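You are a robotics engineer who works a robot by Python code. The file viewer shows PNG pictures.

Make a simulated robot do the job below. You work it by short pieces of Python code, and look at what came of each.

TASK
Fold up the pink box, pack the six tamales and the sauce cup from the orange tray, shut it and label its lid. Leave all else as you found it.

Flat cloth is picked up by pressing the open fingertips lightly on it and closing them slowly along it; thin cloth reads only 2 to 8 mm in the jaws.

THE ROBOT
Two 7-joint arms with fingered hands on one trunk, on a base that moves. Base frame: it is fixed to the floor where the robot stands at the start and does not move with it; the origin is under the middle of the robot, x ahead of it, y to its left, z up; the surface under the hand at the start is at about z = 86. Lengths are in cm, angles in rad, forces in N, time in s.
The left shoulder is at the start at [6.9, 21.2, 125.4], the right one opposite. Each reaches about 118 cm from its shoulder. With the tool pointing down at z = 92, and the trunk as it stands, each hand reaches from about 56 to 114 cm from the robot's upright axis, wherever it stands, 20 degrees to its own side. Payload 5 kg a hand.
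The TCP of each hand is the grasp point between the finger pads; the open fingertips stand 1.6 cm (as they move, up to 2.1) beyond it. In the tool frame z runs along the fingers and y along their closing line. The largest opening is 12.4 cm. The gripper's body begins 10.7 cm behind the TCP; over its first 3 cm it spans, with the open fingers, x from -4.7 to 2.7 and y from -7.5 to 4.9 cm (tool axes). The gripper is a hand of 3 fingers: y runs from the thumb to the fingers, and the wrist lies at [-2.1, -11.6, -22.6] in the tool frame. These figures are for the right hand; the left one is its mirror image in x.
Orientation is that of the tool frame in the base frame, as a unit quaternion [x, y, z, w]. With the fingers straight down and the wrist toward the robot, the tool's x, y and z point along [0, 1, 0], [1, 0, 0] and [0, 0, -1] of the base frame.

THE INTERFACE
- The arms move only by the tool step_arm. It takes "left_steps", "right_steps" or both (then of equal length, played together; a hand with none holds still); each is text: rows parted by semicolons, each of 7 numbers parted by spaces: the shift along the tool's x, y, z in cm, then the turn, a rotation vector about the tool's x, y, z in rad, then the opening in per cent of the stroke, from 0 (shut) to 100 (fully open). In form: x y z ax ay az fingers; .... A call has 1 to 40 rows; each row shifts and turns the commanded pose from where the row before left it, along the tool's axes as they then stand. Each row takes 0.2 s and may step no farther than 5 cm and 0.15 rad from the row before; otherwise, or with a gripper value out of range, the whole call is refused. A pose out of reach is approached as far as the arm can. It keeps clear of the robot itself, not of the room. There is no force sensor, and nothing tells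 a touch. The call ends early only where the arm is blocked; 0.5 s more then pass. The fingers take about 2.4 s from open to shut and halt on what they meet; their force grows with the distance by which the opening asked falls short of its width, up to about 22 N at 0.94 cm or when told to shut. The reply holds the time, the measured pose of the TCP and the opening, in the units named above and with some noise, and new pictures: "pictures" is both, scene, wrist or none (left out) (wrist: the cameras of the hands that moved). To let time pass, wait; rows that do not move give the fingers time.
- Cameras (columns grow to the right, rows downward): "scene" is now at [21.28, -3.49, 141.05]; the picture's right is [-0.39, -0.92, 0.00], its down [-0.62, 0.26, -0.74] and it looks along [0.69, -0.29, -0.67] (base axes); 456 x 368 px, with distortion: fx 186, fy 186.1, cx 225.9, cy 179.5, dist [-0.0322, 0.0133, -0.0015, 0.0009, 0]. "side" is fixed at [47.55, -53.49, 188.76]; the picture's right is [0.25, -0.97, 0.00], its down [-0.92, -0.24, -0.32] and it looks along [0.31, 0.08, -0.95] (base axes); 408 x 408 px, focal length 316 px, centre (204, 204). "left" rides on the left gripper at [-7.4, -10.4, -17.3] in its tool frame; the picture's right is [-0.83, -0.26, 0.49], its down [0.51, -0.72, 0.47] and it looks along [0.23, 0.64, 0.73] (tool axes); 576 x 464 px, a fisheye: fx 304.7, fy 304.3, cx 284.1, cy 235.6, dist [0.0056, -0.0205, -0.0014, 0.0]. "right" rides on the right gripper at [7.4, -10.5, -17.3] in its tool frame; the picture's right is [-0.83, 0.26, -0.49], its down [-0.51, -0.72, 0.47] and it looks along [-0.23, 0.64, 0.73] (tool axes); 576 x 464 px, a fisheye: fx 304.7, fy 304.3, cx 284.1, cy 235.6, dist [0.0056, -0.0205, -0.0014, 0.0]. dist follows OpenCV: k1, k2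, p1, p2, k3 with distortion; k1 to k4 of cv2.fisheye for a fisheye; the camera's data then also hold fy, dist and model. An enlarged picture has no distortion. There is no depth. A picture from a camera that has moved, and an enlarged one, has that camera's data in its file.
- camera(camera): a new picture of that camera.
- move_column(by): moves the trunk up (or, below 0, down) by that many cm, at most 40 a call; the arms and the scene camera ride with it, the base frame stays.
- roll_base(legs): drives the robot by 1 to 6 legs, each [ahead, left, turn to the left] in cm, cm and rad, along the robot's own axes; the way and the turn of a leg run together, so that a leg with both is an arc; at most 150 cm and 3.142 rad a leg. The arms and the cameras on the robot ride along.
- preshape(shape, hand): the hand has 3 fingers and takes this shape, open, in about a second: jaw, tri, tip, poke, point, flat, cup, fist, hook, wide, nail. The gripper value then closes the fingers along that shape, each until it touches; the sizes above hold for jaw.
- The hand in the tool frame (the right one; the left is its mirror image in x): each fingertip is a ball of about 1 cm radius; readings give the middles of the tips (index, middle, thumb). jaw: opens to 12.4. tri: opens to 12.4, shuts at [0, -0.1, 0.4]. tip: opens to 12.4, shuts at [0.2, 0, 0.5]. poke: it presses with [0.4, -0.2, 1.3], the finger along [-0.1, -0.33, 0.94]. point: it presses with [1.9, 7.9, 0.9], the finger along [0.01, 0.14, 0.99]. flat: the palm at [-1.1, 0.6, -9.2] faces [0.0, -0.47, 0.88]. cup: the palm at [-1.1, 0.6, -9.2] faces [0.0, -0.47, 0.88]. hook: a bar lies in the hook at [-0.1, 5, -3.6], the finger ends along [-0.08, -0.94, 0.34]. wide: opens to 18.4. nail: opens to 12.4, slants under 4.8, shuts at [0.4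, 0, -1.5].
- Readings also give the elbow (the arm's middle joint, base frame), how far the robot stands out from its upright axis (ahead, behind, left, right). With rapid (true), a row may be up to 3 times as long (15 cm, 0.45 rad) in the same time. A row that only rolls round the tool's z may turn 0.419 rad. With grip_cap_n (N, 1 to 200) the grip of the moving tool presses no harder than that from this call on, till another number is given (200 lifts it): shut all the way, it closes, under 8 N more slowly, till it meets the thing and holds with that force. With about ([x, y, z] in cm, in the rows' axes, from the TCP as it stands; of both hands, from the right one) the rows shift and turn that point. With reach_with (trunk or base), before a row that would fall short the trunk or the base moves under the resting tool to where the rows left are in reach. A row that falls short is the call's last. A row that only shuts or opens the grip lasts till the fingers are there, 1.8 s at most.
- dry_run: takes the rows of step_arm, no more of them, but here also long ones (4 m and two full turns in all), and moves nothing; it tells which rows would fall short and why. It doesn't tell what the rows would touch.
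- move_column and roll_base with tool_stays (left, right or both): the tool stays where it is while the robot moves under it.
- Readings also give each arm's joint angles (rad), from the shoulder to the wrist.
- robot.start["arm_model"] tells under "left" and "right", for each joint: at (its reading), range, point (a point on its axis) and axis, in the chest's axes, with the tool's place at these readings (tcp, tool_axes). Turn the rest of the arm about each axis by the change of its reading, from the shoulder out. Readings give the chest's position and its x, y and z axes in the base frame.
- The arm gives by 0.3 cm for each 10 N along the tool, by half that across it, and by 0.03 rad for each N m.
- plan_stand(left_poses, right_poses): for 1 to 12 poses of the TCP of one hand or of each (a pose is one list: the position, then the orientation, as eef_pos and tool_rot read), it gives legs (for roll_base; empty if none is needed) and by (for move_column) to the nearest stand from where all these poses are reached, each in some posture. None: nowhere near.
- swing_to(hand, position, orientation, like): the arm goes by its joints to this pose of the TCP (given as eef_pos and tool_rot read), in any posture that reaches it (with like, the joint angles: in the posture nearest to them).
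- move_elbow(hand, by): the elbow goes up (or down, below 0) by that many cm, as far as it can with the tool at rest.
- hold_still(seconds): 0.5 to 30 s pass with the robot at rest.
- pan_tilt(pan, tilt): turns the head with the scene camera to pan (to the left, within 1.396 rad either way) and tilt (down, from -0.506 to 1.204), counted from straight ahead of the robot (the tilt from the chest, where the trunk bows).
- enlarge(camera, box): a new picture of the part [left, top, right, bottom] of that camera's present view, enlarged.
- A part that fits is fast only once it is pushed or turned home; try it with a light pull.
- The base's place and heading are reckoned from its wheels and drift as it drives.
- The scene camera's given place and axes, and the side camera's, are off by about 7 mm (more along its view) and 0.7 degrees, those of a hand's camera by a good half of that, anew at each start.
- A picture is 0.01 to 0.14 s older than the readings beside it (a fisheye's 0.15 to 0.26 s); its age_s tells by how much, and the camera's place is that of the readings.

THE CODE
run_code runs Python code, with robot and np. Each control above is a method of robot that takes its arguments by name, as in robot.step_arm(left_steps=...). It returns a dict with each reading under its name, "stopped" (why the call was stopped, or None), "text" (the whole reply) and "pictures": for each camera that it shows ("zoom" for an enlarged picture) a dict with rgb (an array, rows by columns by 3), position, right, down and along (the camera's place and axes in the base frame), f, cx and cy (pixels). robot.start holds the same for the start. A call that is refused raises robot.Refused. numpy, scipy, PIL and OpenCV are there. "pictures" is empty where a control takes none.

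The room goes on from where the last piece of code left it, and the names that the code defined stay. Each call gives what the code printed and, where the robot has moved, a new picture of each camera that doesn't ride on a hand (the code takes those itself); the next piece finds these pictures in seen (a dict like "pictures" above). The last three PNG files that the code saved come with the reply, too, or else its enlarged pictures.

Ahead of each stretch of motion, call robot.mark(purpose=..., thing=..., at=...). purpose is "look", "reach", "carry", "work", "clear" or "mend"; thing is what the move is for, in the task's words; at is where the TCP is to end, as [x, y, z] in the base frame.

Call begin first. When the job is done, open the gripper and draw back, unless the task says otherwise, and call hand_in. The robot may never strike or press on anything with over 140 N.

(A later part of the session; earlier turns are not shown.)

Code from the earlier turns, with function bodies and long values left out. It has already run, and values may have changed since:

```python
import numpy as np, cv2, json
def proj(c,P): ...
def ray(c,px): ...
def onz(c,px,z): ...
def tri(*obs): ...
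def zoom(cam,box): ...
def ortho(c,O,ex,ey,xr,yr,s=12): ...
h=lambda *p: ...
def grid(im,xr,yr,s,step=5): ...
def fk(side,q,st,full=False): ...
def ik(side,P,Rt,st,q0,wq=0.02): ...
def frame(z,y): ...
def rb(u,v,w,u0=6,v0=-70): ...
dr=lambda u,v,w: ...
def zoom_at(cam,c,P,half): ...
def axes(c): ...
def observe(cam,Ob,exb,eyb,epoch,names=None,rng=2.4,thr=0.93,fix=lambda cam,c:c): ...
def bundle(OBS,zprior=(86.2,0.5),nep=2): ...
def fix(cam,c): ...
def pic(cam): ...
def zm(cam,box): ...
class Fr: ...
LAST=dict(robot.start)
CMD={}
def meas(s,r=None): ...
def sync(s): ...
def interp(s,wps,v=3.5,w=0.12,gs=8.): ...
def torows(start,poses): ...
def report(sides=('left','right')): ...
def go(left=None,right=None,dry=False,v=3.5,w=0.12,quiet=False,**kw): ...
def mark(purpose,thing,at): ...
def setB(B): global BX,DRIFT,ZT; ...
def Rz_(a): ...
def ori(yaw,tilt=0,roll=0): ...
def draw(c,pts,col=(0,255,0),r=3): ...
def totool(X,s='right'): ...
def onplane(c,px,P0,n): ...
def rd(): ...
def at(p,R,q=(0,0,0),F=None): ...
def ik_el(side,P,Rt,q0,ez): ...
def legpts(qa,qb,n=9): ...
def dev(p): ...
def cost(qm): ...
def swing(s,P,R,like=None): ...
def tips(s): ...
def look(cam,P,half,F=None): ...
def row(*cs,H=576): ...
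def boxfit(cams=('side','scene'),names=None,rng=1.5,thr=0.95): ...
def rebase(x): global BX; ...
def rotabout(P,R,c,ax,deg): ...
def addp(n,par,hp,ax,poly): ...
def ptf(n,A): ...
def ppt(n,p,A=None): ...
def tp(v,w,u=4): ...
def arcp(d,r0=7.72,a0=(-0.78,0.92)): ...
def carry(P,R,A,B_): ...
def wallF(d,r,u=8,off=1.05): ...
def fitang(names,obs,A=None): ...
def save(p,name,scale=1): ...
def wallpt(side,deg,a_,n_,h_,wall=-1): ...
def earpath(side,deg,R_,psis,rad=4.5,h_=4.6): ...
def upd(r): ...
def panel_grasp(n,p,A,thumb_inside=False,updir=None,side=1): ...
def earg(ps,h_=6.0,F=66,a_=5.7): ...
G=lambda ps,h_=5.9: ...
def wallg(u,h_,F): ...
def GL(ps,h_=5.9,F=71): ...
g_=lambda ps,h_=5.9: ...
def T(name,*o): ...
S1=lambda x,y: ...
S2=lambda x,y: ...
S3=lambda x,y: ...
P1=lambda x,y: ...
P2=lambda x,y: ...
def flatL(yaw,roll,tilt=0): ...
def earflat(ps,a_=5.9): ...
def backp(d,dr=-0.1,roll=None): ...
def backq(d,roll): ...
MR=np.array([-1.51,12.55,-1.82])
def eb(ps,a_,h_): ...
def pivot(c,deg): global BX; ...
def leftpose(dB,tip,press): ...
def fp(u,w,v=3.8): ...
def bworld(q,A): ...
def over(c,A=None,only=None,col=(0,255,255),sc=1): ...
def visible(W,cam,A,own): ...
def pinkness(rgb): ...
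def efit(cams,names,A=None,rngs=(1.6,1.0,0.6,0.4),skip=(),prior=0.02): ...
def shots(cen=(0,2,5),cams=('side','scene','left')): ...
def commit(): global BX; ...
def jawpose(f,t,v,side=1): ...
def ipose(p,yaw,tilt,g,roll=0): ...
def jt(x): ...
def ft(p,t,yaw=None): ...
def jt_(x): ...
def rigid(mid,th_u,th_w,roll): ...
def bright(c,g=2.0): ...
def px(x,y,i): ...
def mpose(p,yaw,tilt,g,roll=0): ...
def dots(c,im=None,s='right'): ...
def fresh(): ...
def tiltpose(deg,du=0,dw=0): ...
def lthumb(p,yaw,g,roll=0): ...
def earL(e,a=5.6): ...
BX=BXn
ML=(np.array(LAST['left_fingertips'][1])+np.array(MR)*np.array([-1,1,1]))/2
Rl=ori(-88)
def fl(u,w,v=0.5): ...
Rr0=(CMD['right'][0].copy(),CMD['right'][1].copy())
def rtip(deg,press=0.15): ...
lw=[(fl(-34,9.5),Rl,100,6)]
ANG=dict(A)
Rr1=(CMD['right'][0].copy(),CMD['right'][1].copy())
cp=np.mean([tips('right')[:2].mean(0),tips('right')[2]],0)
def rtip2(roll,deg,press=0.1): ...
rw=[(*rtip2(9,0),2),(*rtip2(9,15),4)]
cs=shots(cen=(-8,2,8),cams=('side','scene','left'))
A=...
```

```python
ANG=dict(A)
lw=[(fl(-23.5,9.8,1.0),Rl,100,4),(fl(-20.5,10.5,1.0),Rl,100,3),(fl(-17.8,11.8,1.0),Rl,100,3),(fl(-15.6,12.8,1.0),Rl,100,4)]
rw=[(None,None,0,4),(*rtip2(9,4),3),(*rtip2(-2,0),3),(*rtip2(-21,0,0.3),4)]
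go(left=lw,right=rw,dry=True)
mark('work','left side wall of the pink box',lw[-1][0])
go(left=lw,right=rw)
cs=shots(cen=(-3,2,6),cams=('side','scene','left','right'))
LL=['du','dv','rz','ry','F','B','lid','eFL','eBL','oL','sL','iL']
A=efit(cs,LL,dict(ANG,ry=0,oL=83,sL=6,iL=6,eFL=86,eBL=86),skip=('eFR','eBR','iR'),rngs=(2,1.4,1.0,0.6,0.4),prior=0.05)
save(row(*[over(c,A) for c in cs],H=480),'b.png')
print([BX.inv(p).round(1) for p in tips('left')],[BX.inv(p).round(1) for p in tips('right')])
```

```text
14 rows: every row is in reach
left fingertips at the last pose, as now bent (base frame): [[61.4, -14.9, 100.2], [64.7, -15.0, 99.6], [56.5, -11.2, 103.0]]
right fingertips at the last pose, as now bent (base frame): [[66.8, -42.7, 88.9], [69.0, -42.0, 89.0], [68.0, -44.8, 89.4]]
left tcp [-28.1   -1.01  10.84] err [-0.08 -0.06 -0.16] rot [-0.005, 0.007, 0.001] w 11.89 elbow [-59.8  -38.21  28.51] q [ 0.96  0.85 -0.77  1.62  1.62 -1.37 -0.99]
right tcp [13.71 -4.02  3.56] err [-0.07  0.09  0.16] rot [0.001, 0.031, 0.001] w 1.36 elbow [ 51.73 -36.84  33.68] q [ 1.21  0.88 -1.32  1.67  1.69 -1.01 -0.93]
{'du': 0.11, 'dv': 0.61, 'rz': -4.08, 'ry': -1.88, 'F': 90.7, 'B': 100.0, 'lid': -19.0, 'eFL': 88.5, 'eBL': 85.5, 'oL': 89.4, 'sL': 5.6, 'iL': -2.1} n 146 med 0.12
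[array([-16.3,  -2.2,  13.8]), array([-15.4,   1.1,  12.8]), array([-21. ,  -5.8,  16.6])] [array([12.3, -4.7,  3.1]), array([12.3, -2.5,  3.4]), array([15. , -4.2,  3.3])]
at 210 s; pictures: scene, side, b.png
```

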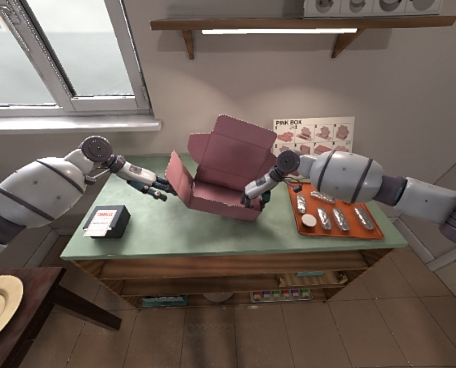

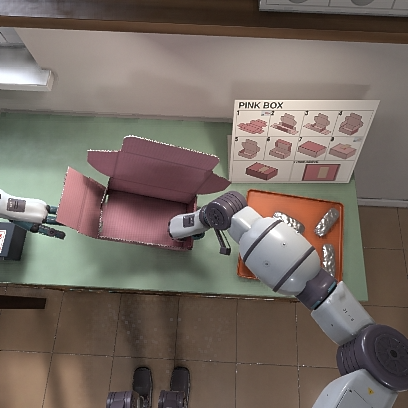

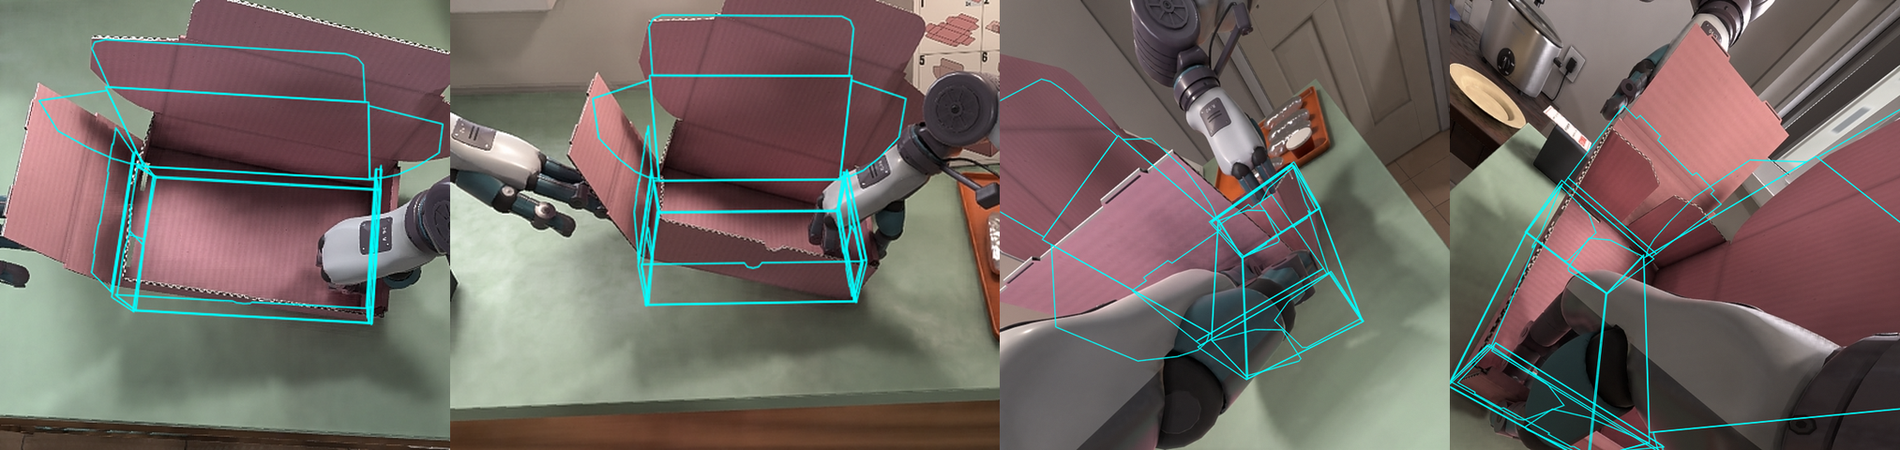

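```python
A=efit(cs,LL,dict(ANG,ry=-22,rz=-4,dv=0.8,oL=42,sL=0,iL=0),skip=('eFR','eBR','iR'),rngs=(3,2,1.4,1.0,0.6,0.4),prior=0.05)
save(row(*[over(c,A) for c in cs],H=480),'b.png')
for n,p in (('oL',(-13.8,0)),('oL',(-22.2,0)),('iL',(-31.2,0))): print(BX.inv(bworld(ppt(n,p,A),A)))
z=[look('right',(-12,2,13),45),look('scene',(-13,0,13),26),look('scene',(15,-4,5),24)]
save(row(*[bright(c,1.4) for c in z]),'a.png')
```

```text
{'du': -0.29, 'dv': 1.44, 'rz': -6.21, 'ry': -19.06, 'F': 86.7, 'B': 85.8, 'lid': -1.1, 'eFL': 83.9, 'eBL': 85.0, 'oL': 48.8, 'sL': 0.7, 'iL': 4.6} n 340 med 0.07
[-12.37   2.76   9.18]
[-15.51   3.1   16.96]
[-18.14   3.39  25.55]
at 210 s; pictures: b.png, a.png
```

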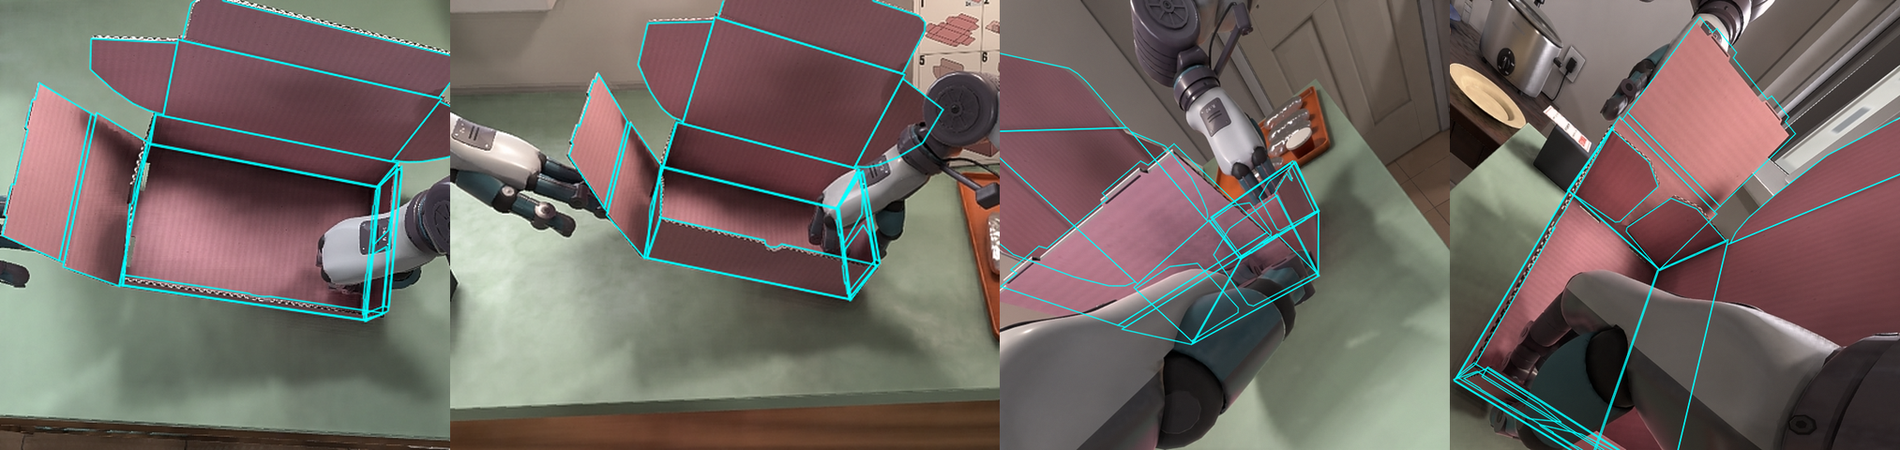

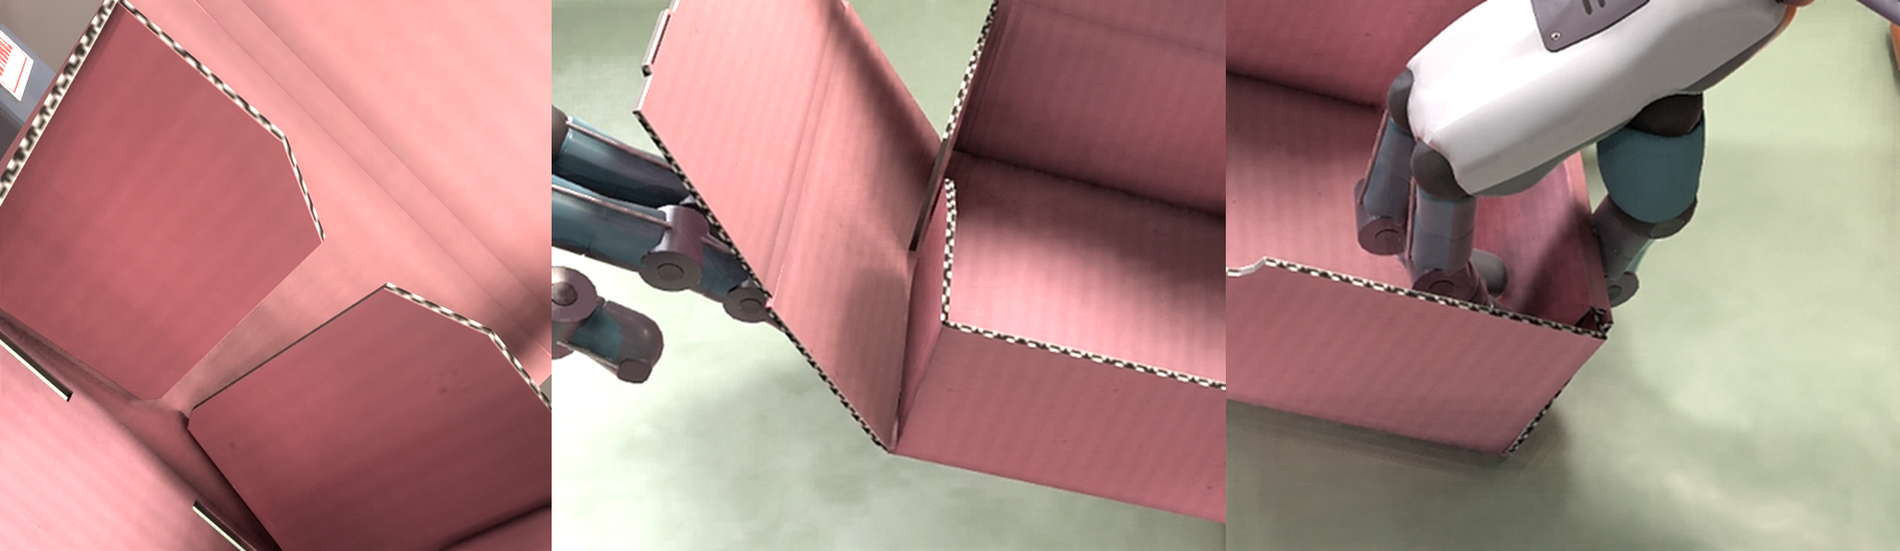

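```python
ANG=dict(A)
lw=[(fl(-17.8,10.0,1.6),Rl,100,2),(fl(-19.3,7.3,2.2),Rl,100,2),(fl(-20.0,5.2,2.6),Rl,100,3)]
rw=[(None,None,0,2),(*rtip2(-28,0,0.3),2),(*rtip2(-36,0,0.3),3)]
go(left=lw,right=rw,dry=True)
mark('mend','pink box',lw[-1][0])
go(left=lw,right=rw)
cs=shots(cen=(-3,2,6),cams=('side','scene','left','right'))
A=efit(cs,LL,dict(ANG,ry=0,oL=47,sL=0,iL=0,du=0),skip=('eFR','eBR','iR'),rngs=(3,2,1.4,1.0,0.6,0.4),prior=0.05)
save(row(*[over(c,A) for c in cs],H=480),'b.png')
print([BX.inv(p).round(1) for p in tips('left')],[BX.inv(p).round(1) for p in tips('right')])
```

```text
7 rows: every row is in reach
left fingertips at the last pose, as now bent (base frame): [[61.6, -10.1, 92.6], [65.0, -10.1, 91.6], [56.8, -6.5, 95.4]]
right fingertips at the last pose, as now bent (base frame): [[66.9, -43.0, 88.8], [69.1, -42.4, 89.0], [68.1, -45.2, 89.7]]
left tcp [-32.51   0.49   3.38] err [-0.09 -0.16 -0.02] rot [-0.0, -0.002, -0.003] w 11.89 elbow [-58.91 -39.44  26.26] q [ 0.9   0.84 -0.76  1.47  1.62 -1.33 -1.18]
right tcp [13.53 -4.    3.64] err [-0.13  0.12  0.15] rot [0.001, 0.005, 0.0] w 1.32 elbow [ 48.99 -32.35  35.96] q [ 1.33  0.8  -1.45  1.71  1.44 -1.16 -0.67]
{'du': 0.63, 'dv': 1.29, 'rz': -6.09, 'ry': 0.11, 'F': 87.1, 'B': 84.6, 'lid': 0.5, 'eFL': 87.2, 'eBL': 84.5, 'oL': 50.7, 'sL': 1.5, 'iL': 2.2} n 452 med 0.07
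[array([-20.8,  -0.7,   6.4]), array([-19.3,   2.5,   6. ]), array([-25.5,  -4.3,   9.2])] [array([12.3, -4.8,  2.8]), array([12.2, -2.5,  3.1]), array([14.8, -4.1,  3.8])]
at 213 s; pictures: scene, side, b.png
```

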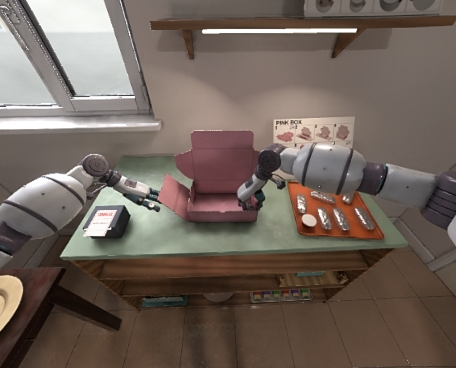

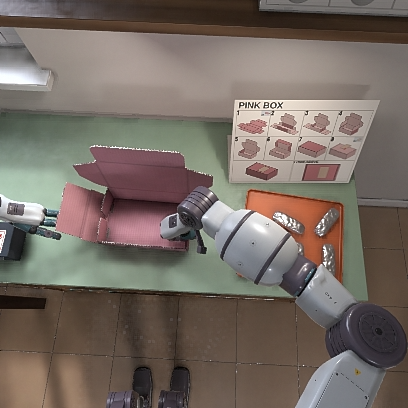

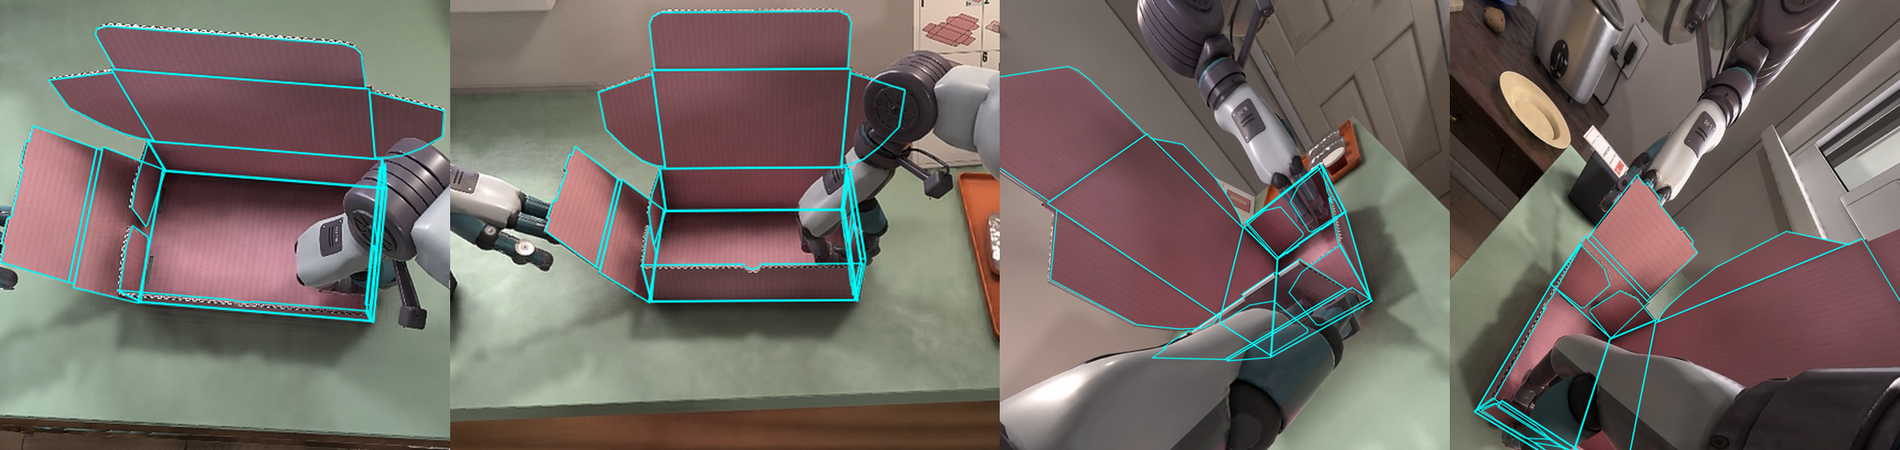

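```python
ANG=dict(A);ANG.update(ry=0.);commit()
print([BX.inv(p).round(1) for p in tips('left')],[BX.inv(p).round(1) for p in tips('right')],BX.th)
Rl=ori(-88)
lw=[(fl(-18.7,8.0,-0.5),Rl,100,2),(fl(-17.0,10.8,-0.5),Rl,100,2),(fl(-15.2,13.0,-0.5),Rl,100,2)]
mark('work','left side wall of the pink box',lw[-1][0])
go(left=lw)
cs=shots(cen=(-3,2,6),cams=('side','scene','left','right'))
A=efit(cs,LL,dict(ANG,ry=0,oL=84,sL=6,iL=6),skip=('eFR','eBR','iR'),rngs=(2,1.4,1.0,0.6,0.4),prior=0.05)
save(row(*[over(c,A) for c in cs],H=480),'b.png')
print([BX.inv(p).round(1) for p in tips('left')])
```

```text
[array([-21.1,  -4.3,   6.4]), array([-20. ,  -0.9,   6. ]), array([-25.4,  -8.4,   9.2])] [array([12.2, -4.8,  2.8]), array([12. , -2.5,  3.1]), array([14.6, -3.9,  3.8])] 0.178092717315821
left tcp [-27.53  -2.44  11.16] err [ 0.1  -0.03 -0.04] rot [-0.006, -0.002, -0.001] w 11.89 elbow [-53.66 -42.07  28.21] q [ 1.02  0.77 -0.79  1.5   1.64 -1.45 -1.12]
{'du': 0.12, 'dv': 0.32, 'rz': 0.14, 'ry': 0.2, 'F': 85.6, 'B': 85.3, 'lid': 0.3, 'eFL': 90.8, 'eBL': 89.1, 'oL': 88.2, 'sL': 6.5, 'iL': 6.5} n 435 med 0.07
[array([-15.8,  -3.7,  14.2]), array([-14.4,  -0.5,  14. ]), array([-20.5,  -7.2,  17. ])]
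at 214 s; pictures: scene, side, b.png
```

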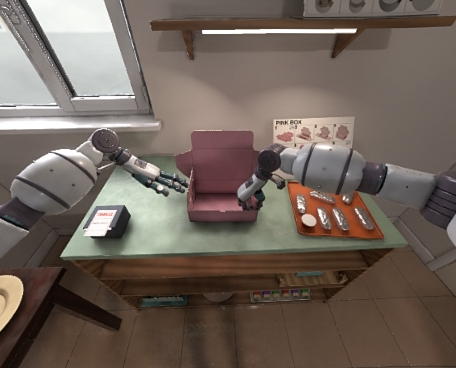

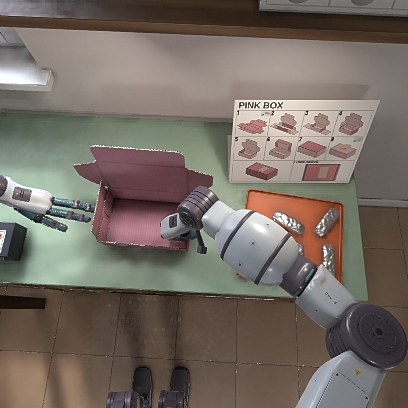

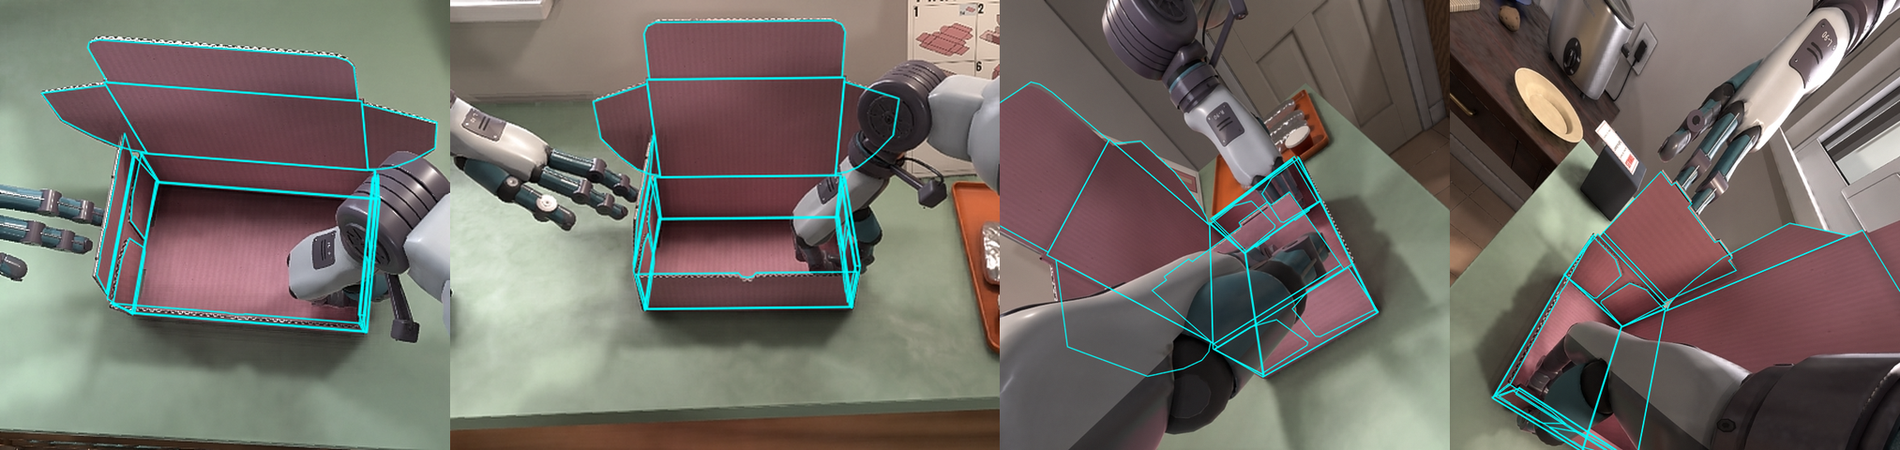

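```python
ANG=dict(A);ANG.update(ry=0.);commit()
def jawpose(f,t,v,side=1):
    f=np.array(f,float);t=np.array(t,float);d=f-t;D=np.linalg.norm(d);tilt=np.degrees(np.arctan2(d[1],-d[0]))
    R=ori(90*side,tilt);m=(f+t)/2;g=float(np.clip((D-2.1)/12.25*100,0,100))
    return at((side*m[0],v,m[1]),R,(0,0,0.4)),R,g
mark('reach','left inner wall of the pink box',CMD['left'][0])
r=upd(robot.preshape(shape='jaw',hand='left'))
way=[((17.5,12.6),(30.2,10.2),-2.2),((14.6,13.5),(25.2,9.2),-2.0),((11.9,13.4),(20.8,8.6),-1.6),((9.7,12.1),(17.5,7.8),-1.2),((8.3,9.9),(15.5,6.9),-0.8)]
lw=[(*jawpose(*x,side=-1),3) for x in way]
print([round(x[2]) for x in lw])
go(left=lw,dry=True)
mark('work','left inner wall of the pink box',lw[-1][0])
go(left=lw)
cs=shots(cen=(-3,2,6),cams=('side','scene','left','right'))
A=efit(cs,['du','dv','rz','ry','F','B','lid','oL','sL','iL'],dict(ANG,oL=93,sL=45,iL=42,eFL=92,eBL=92),skip=('eFR','eBR','iR'),rngs=(1.6,1.0,0.6,0.4),prior=0.05)
save(row(*[over(c,A) for c in cs],H=480),'b.png')
print([BX.inv(p).round(1) for p in tips('left')])
save(row(bright(look('right',(-12,0,5),50),1.4),look('scene',(-10,-2,6),28),look('side',(-10,-2,6),34)),'a.png')
```

```text
[88, 76, 65, 56, 47]
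15 rows: every row is in reach
left fingertips at the last pose, as now bent (base frame): [[67.0, -25.3, 97.6], [69.6, -25.4, 97.7], [64.6, -12.8, 92.0]]
left tcp [-12.15  -0.79   8.87] err [-0.09  0.01  0.1 ] rot [-0.005, -0.009, -0.008] w 5.6 elbow [-45.91 -40.28  21.64] q [ 0.92  0.57 -0.72  1.4   1.83 -1.32 -1.25]
{'du': 0.03, 'dv': -0.12, 'rz': -0.24, 'ry': 0.34, 'F': 86.5, 'B': 86.2, 'lid': -1.4, 'oL': 91.9, 'sL': 47.0, 'iL': 42.7} n 350 med 0.07
[array([-8.4, -1.6,  9.9]), array([-8.4,  0.8,  9.9]), array([-15.8,  -0.8,   6.8])]
at 219 s; pictures: scene, side, b.png, a.png
```

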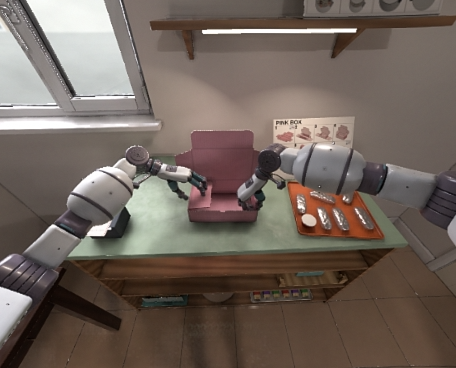

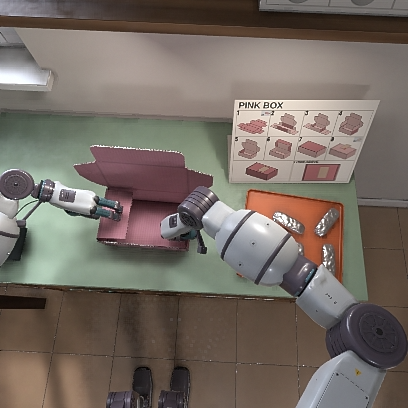

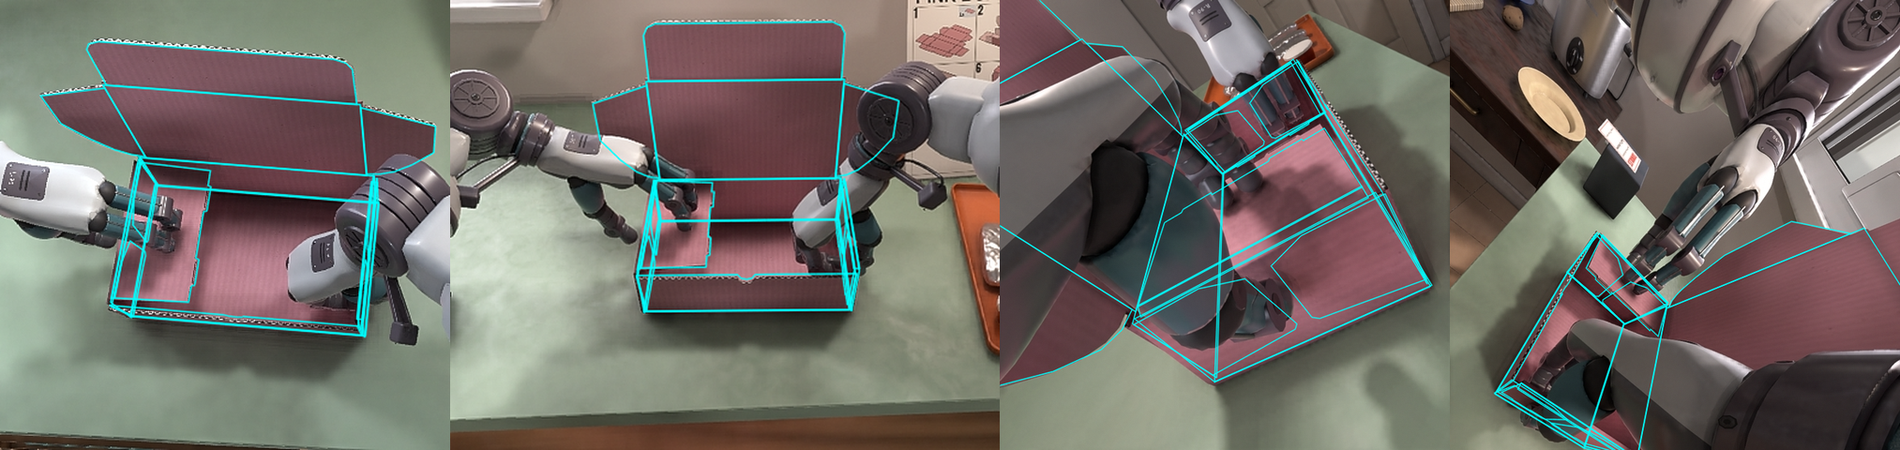

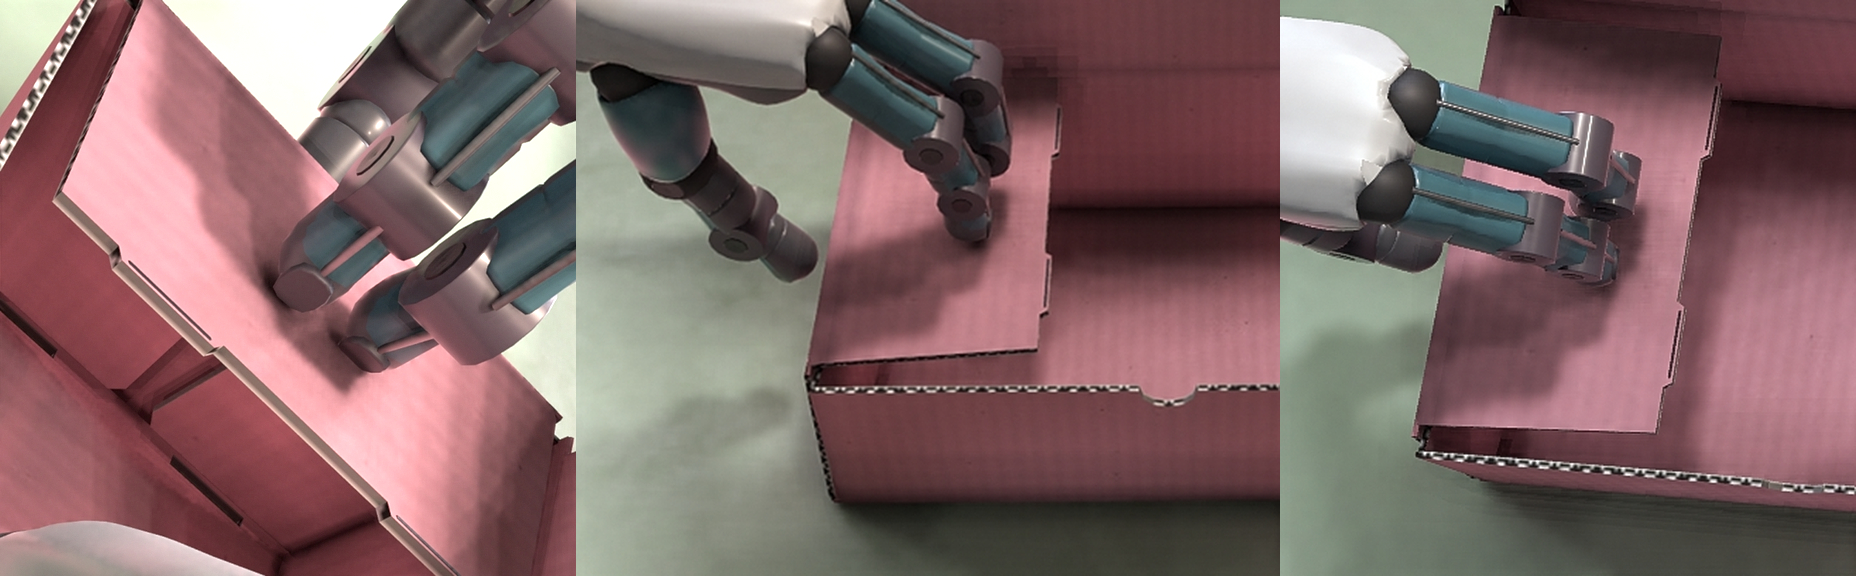

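```python
ANG=dict(A);ANG.update(ry=0.);commit()
way=[((8.0,8.3),(15.5,6.0),-0.5),((8.2,6.5),(15.5,5.3),-0.3),((9.1,4.7),(15.4,4.4),0.0),((9.9,3.5),(15.2,3.7),0.0)]
lw=[(*jawpose(*x,side=-1),2) for x in way]
print([round(x[2]) for x in lw])
mark('work','left inner wall of the pink box',lw[-1][0])
go(left=lw[:2])
assert abs(meas('left')[0][2]-CMD['left'][0][2])<0.5
def lpin(tilt,u,w): 
    R=ori(-90,tilt);return at((-u,0,w),R,(0,0.25,0.4)),R,0
go(left=lw[2:]+[(*lpin(0,12.7,3.5),2),(*lpin(4,12.9,3.55),3),(*lpin(14,13.2,3.7),4),(None,None,0,1)])
print([BX.inv(p).round(2) for p in tips('left')],LAST['left_fingertips'])
z=[look('right',(-13,-4.3,0.4),16),look('right',(-13,4.3,0.4),16),look('scene',(-12,0,4),22)]
save(row(*[bright(c) for c in z]),'a.png')
```

```text
[47, 43, 34, 26]
left tcp [-12.    -0.42   6.53] err [-0.08 -0.12  0.24] rot [-0.005, -0.009, -0.004] w 5.24 elbow [-45.64 -38.24  23.64] q [ 1.    0.57 -0.85  1.43  1.65 -1.31 -1.13]
left tcp [-13.65  -0.19   4.16] err [-0.11 -0.19  0.13] rot [-0.005, -0.001, -0.005] w 1.94 elbow [-45.5  -39.51  22.13] q [ 0.96  0.56 -0.8   1.36  1.71 -1.31 -1.24]
[array([-11.63,  -1.07,   4.21]), array([-11.64,   1.45,   4.25]), array([-15.32,  -0.18,   3.46])] [[-0.87, 1.98, 0.45], [1.65, 1.97, 0.39], [0.0, -1.79, 0.28]]
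at 224 s; pictures: scene, side, a.png
```

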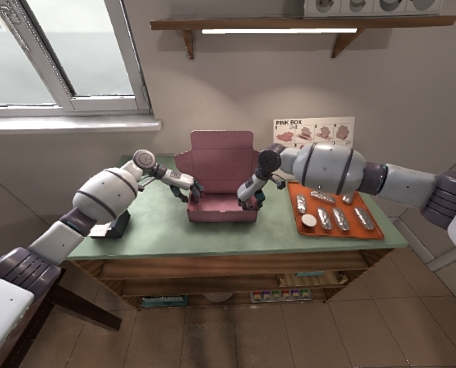

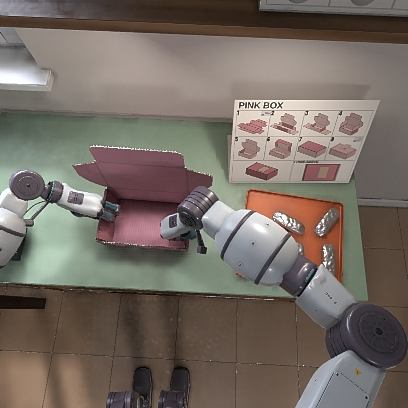

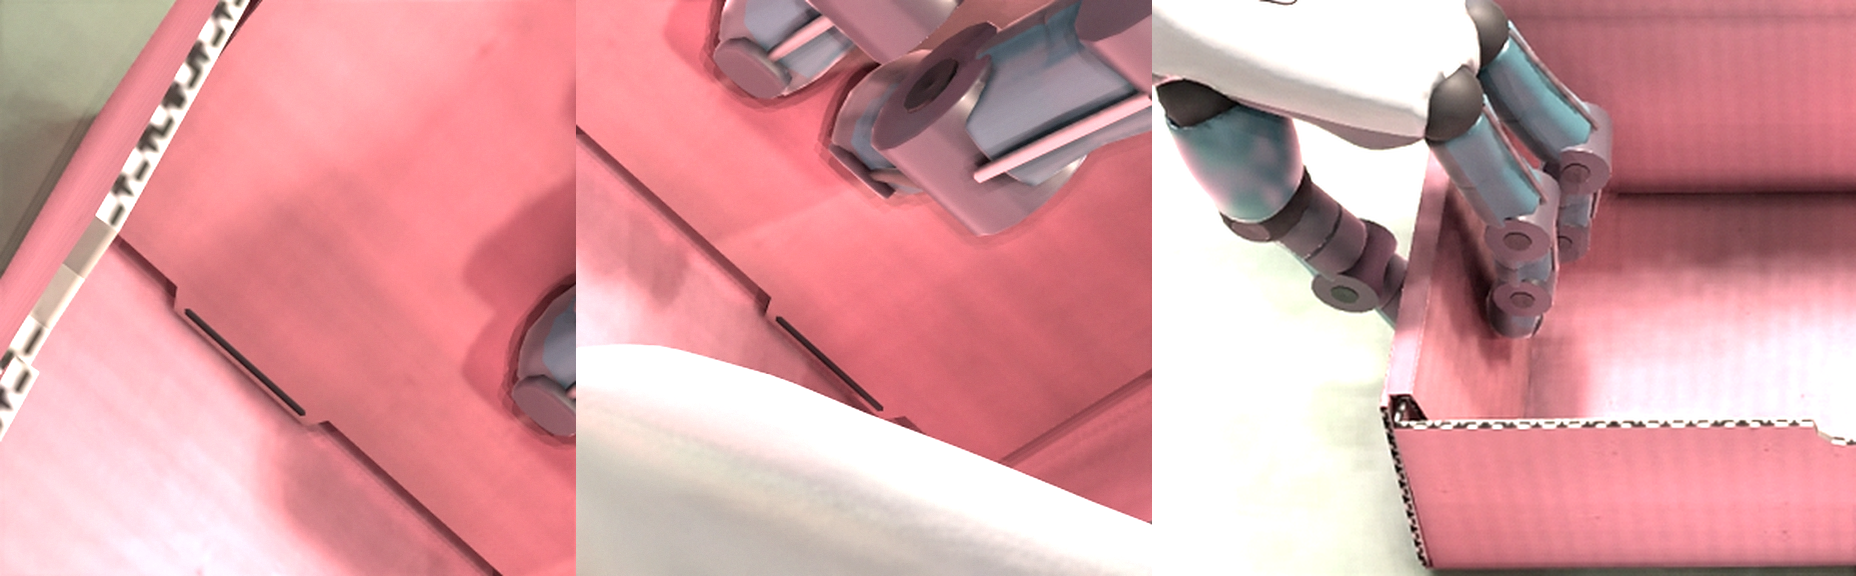

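```python
for c,p in ((z[0],(188,312)),(z[0],(303,413)),(z[1],(779-576,319)),(z[1],(881-576,408))):
    print(BX.inv(onz(c,p,BX.O[2]+0.4)).round(2))
cs=shots(cen=(-3,2,6),cams=('side','scene','left','right'))
A=efit(cs,['du','dv','rz','ry','F','B','lid','oL'],dict(ANG,oL=90,sL=80,iL=88,eFL=90,eBL=90),skip=('eFR','eBR','iR','eFL','eBL','iL'),rngs=(1.0,0.6,0.4),prior=0.05)
save(row(*[over(c,A) for c in cs],H=480),'b.png')
z=[look('right',(-13,-4.3,0.4),16),look('scene',(-13,-8,7.5),8),look('side',(-13,7,8),10)]
save(row(*[bright(c,1.5) for c in z]),'a.png')
```

```text
[-11.28  -5.53   0.4 ]
[-11.3   -3.09   0.4 ]
[-11.3    3.08   0.4 ]
[-11.32   5.51   0.4 ]
{'du': -0.16, 'dv': 0.12, 'rz': 0.27, 'ry': 0.2, 'F': 85.4, 'B': 85.8, 'lid': -0.2, 'oL': 86.1} n 248 med 0.07
at 224 s; pictures: b.png, a.png
```

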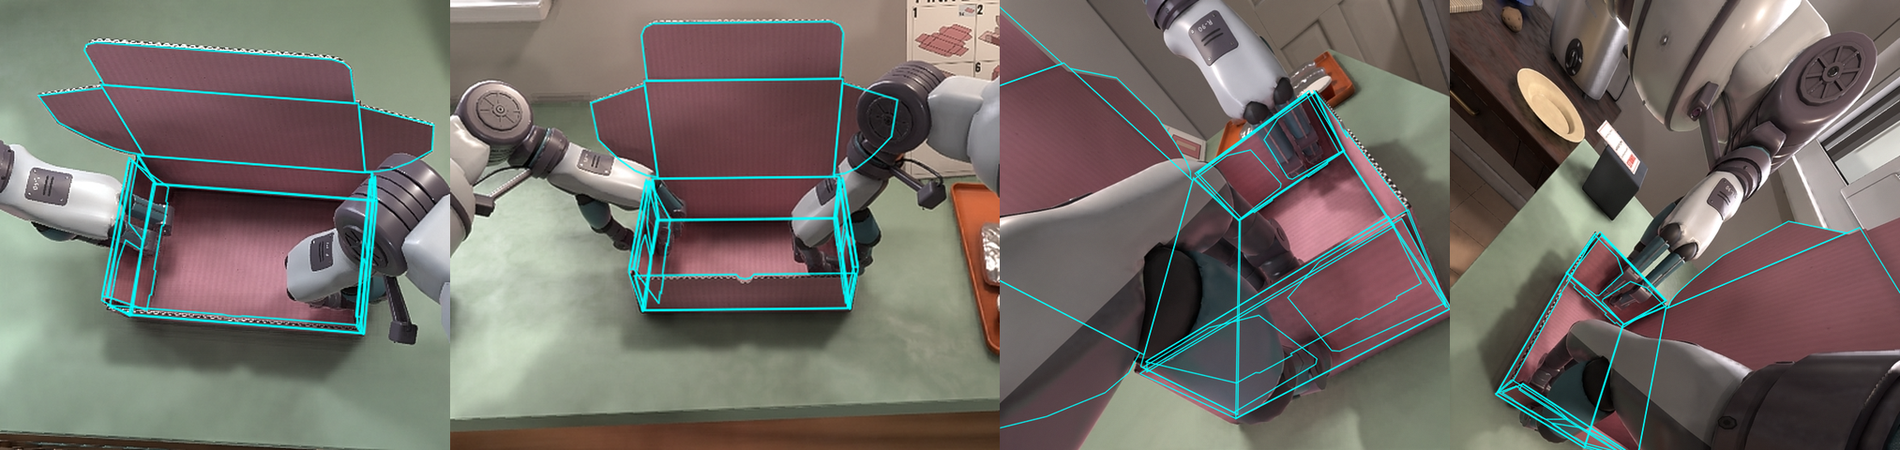

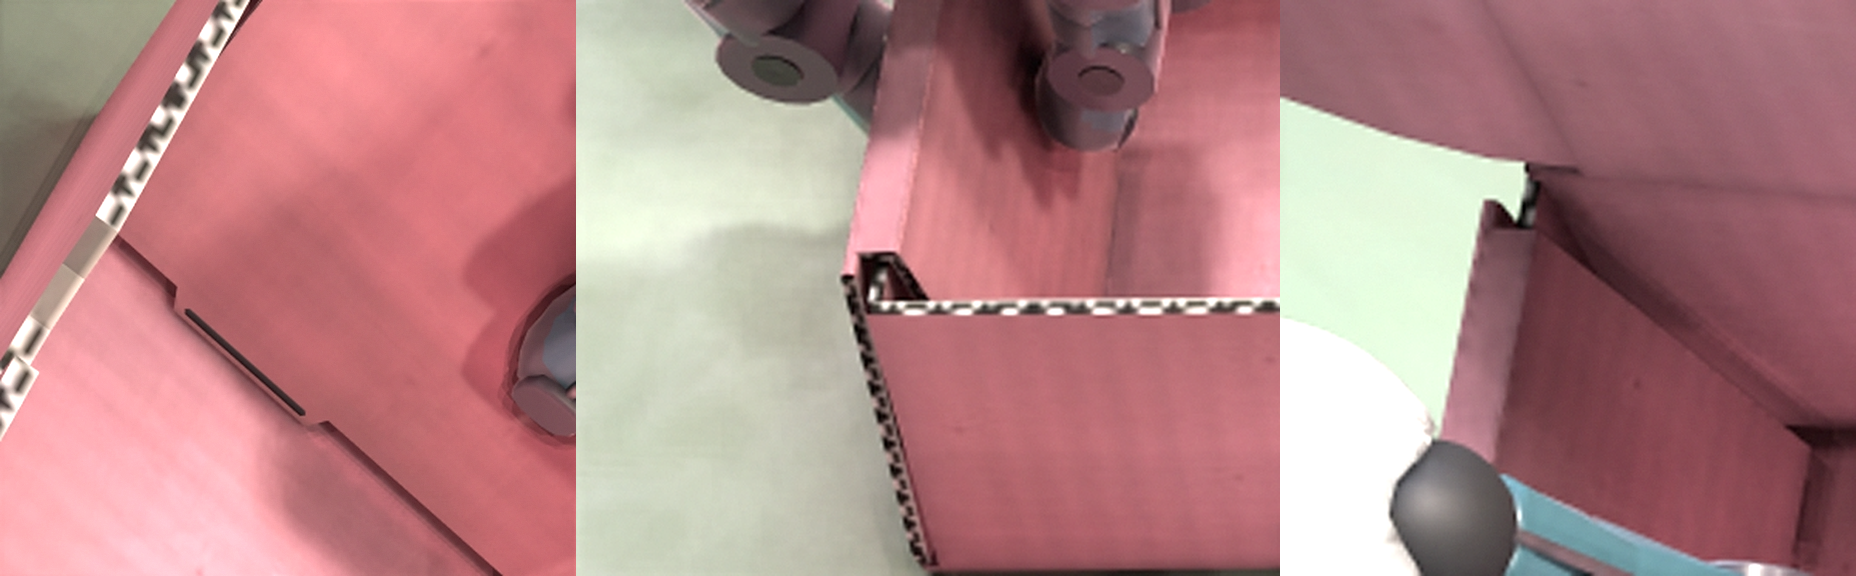

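```python
mark('work','left inner wall of the pink box',lpin(25,13.3,3.75)[0])
go(left=[(*lpin(25,13.3,3.75),3),(None,None,0,1)])
print([BX.inv(p).round(2) for p in tips('left')],LAST['left_fingertips'])
z=[look('right',(-13,-4.3,0.4),16),look('right',(-13,4.3,0.4),16),look('scene',(-12,0,4),22)]
save(row(*[bright(c,1.6) for c in z]),'a.png')
```

```text
left tcp [-13.89  -0.08   3.99] err [-0.19 -0.08 -0.02] rot [-0.004, 0.002, -0.001] w 1.47 elbow [-44.87 -40.65  20.43] q [ 0.9   0.55 -0.72  1.28  1.87 -1.32 -1.38]
[array([-12.57,  -1.04,   4.21]), array([-12.41,   1.42,   4.36]), array([-14.81,  -0.17,   3.27])] [[-0.96, 1.29, 0.36], [1.5, 1.5, 0.28], [-0.09, -1.14, 0.27]]
at 225 s; pictures: scene, side, a.png
```

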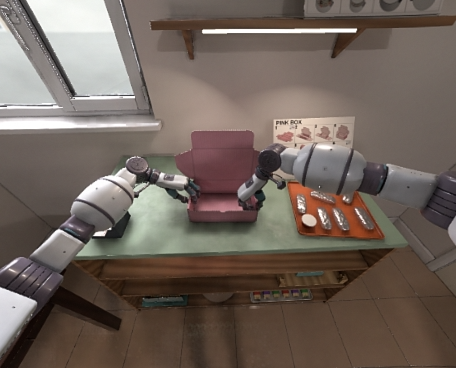

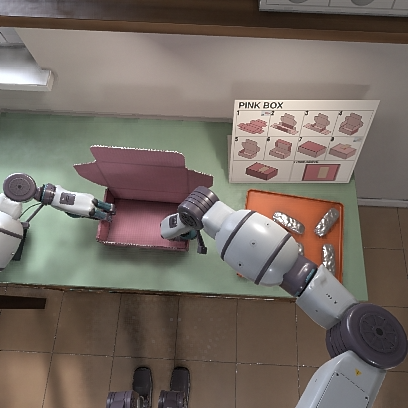

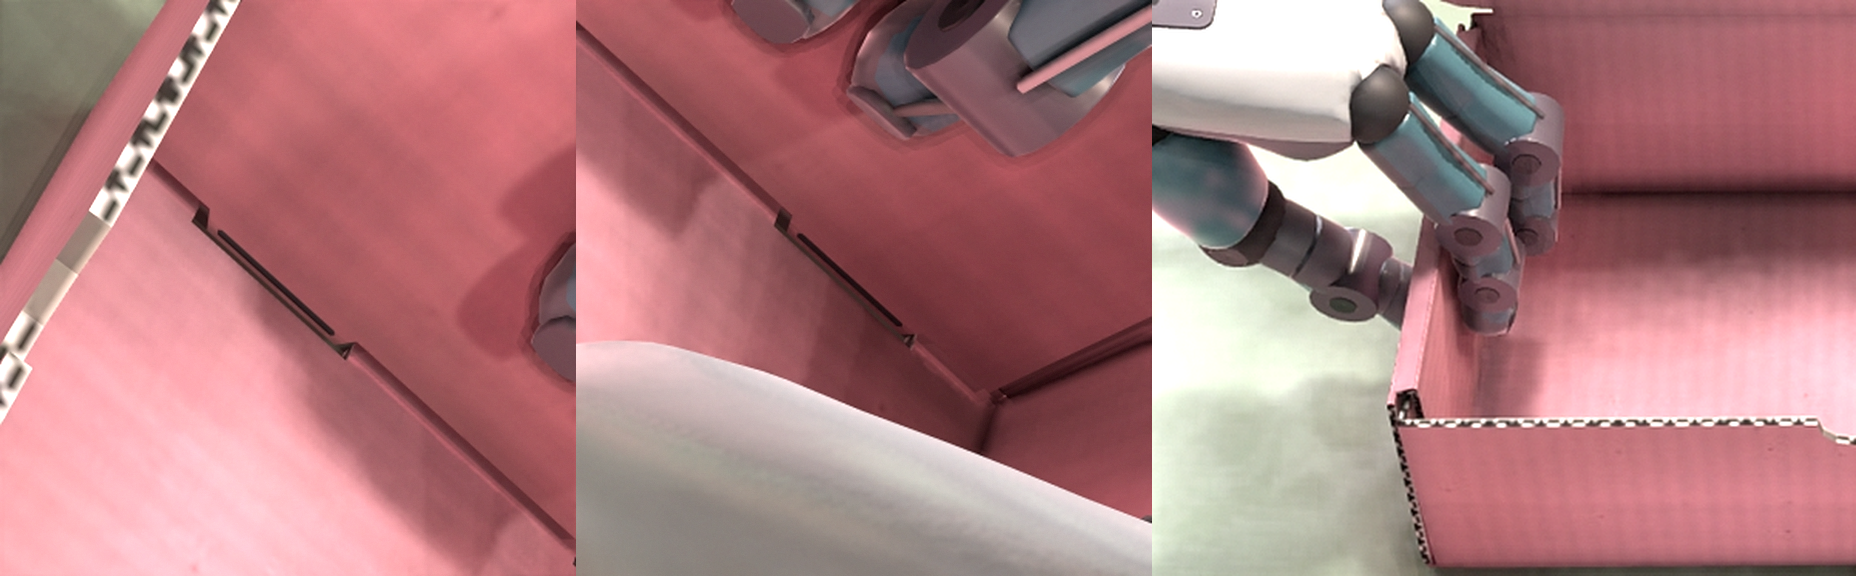

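```python
mark('work','left inner wall of the pink box',lpin(-5,13.35,3.2)[0])
go(left=[(*lpin(-5,13.35,3.2),5),(None,None,0,1)])
print([BX.inv(p).round(2) for p in tips('left')],LAST['left_fingertips'])
z=[look('right',(-13,-4.3,0.4),16),look('right',(-13,4.3,0.4),16),look('scene',(-13,-8,7.5),8)]
z2=[look('left',(13,-4.3,0.4),16),look('left',(13,4.3,0.4),16),look('scene',(13,-8,7.5),8)]
save(np.vstack([row(*[bright(c,1.6) for c in z],H=480),row(*[bright(c,1.6) for c in z2],H=480)]),'a.png')
```

```text
left tcp [-13.76   0.03   3.8 ] err [-0.19  0.03  0.18] rot [-0.001, -0.005, 0.002] w 1.26 elbow [-45.16 -36.39  25.34] q [ 1.08  0.56 -0.98  1.44  1.46 -1.35 -1.01]
[array([-12.69,  -0.81,   3.41]), array([-12.63,   1.58,   3.53]), array([-15.1 ,  -0.11,   3.7 ])] [[-0.84, 1.09, 0.3], [1.55, 1.15, 0.18], [-0.13, -1.33, 0.21]]
at 226 s; pictures: scene, side, a.png
```

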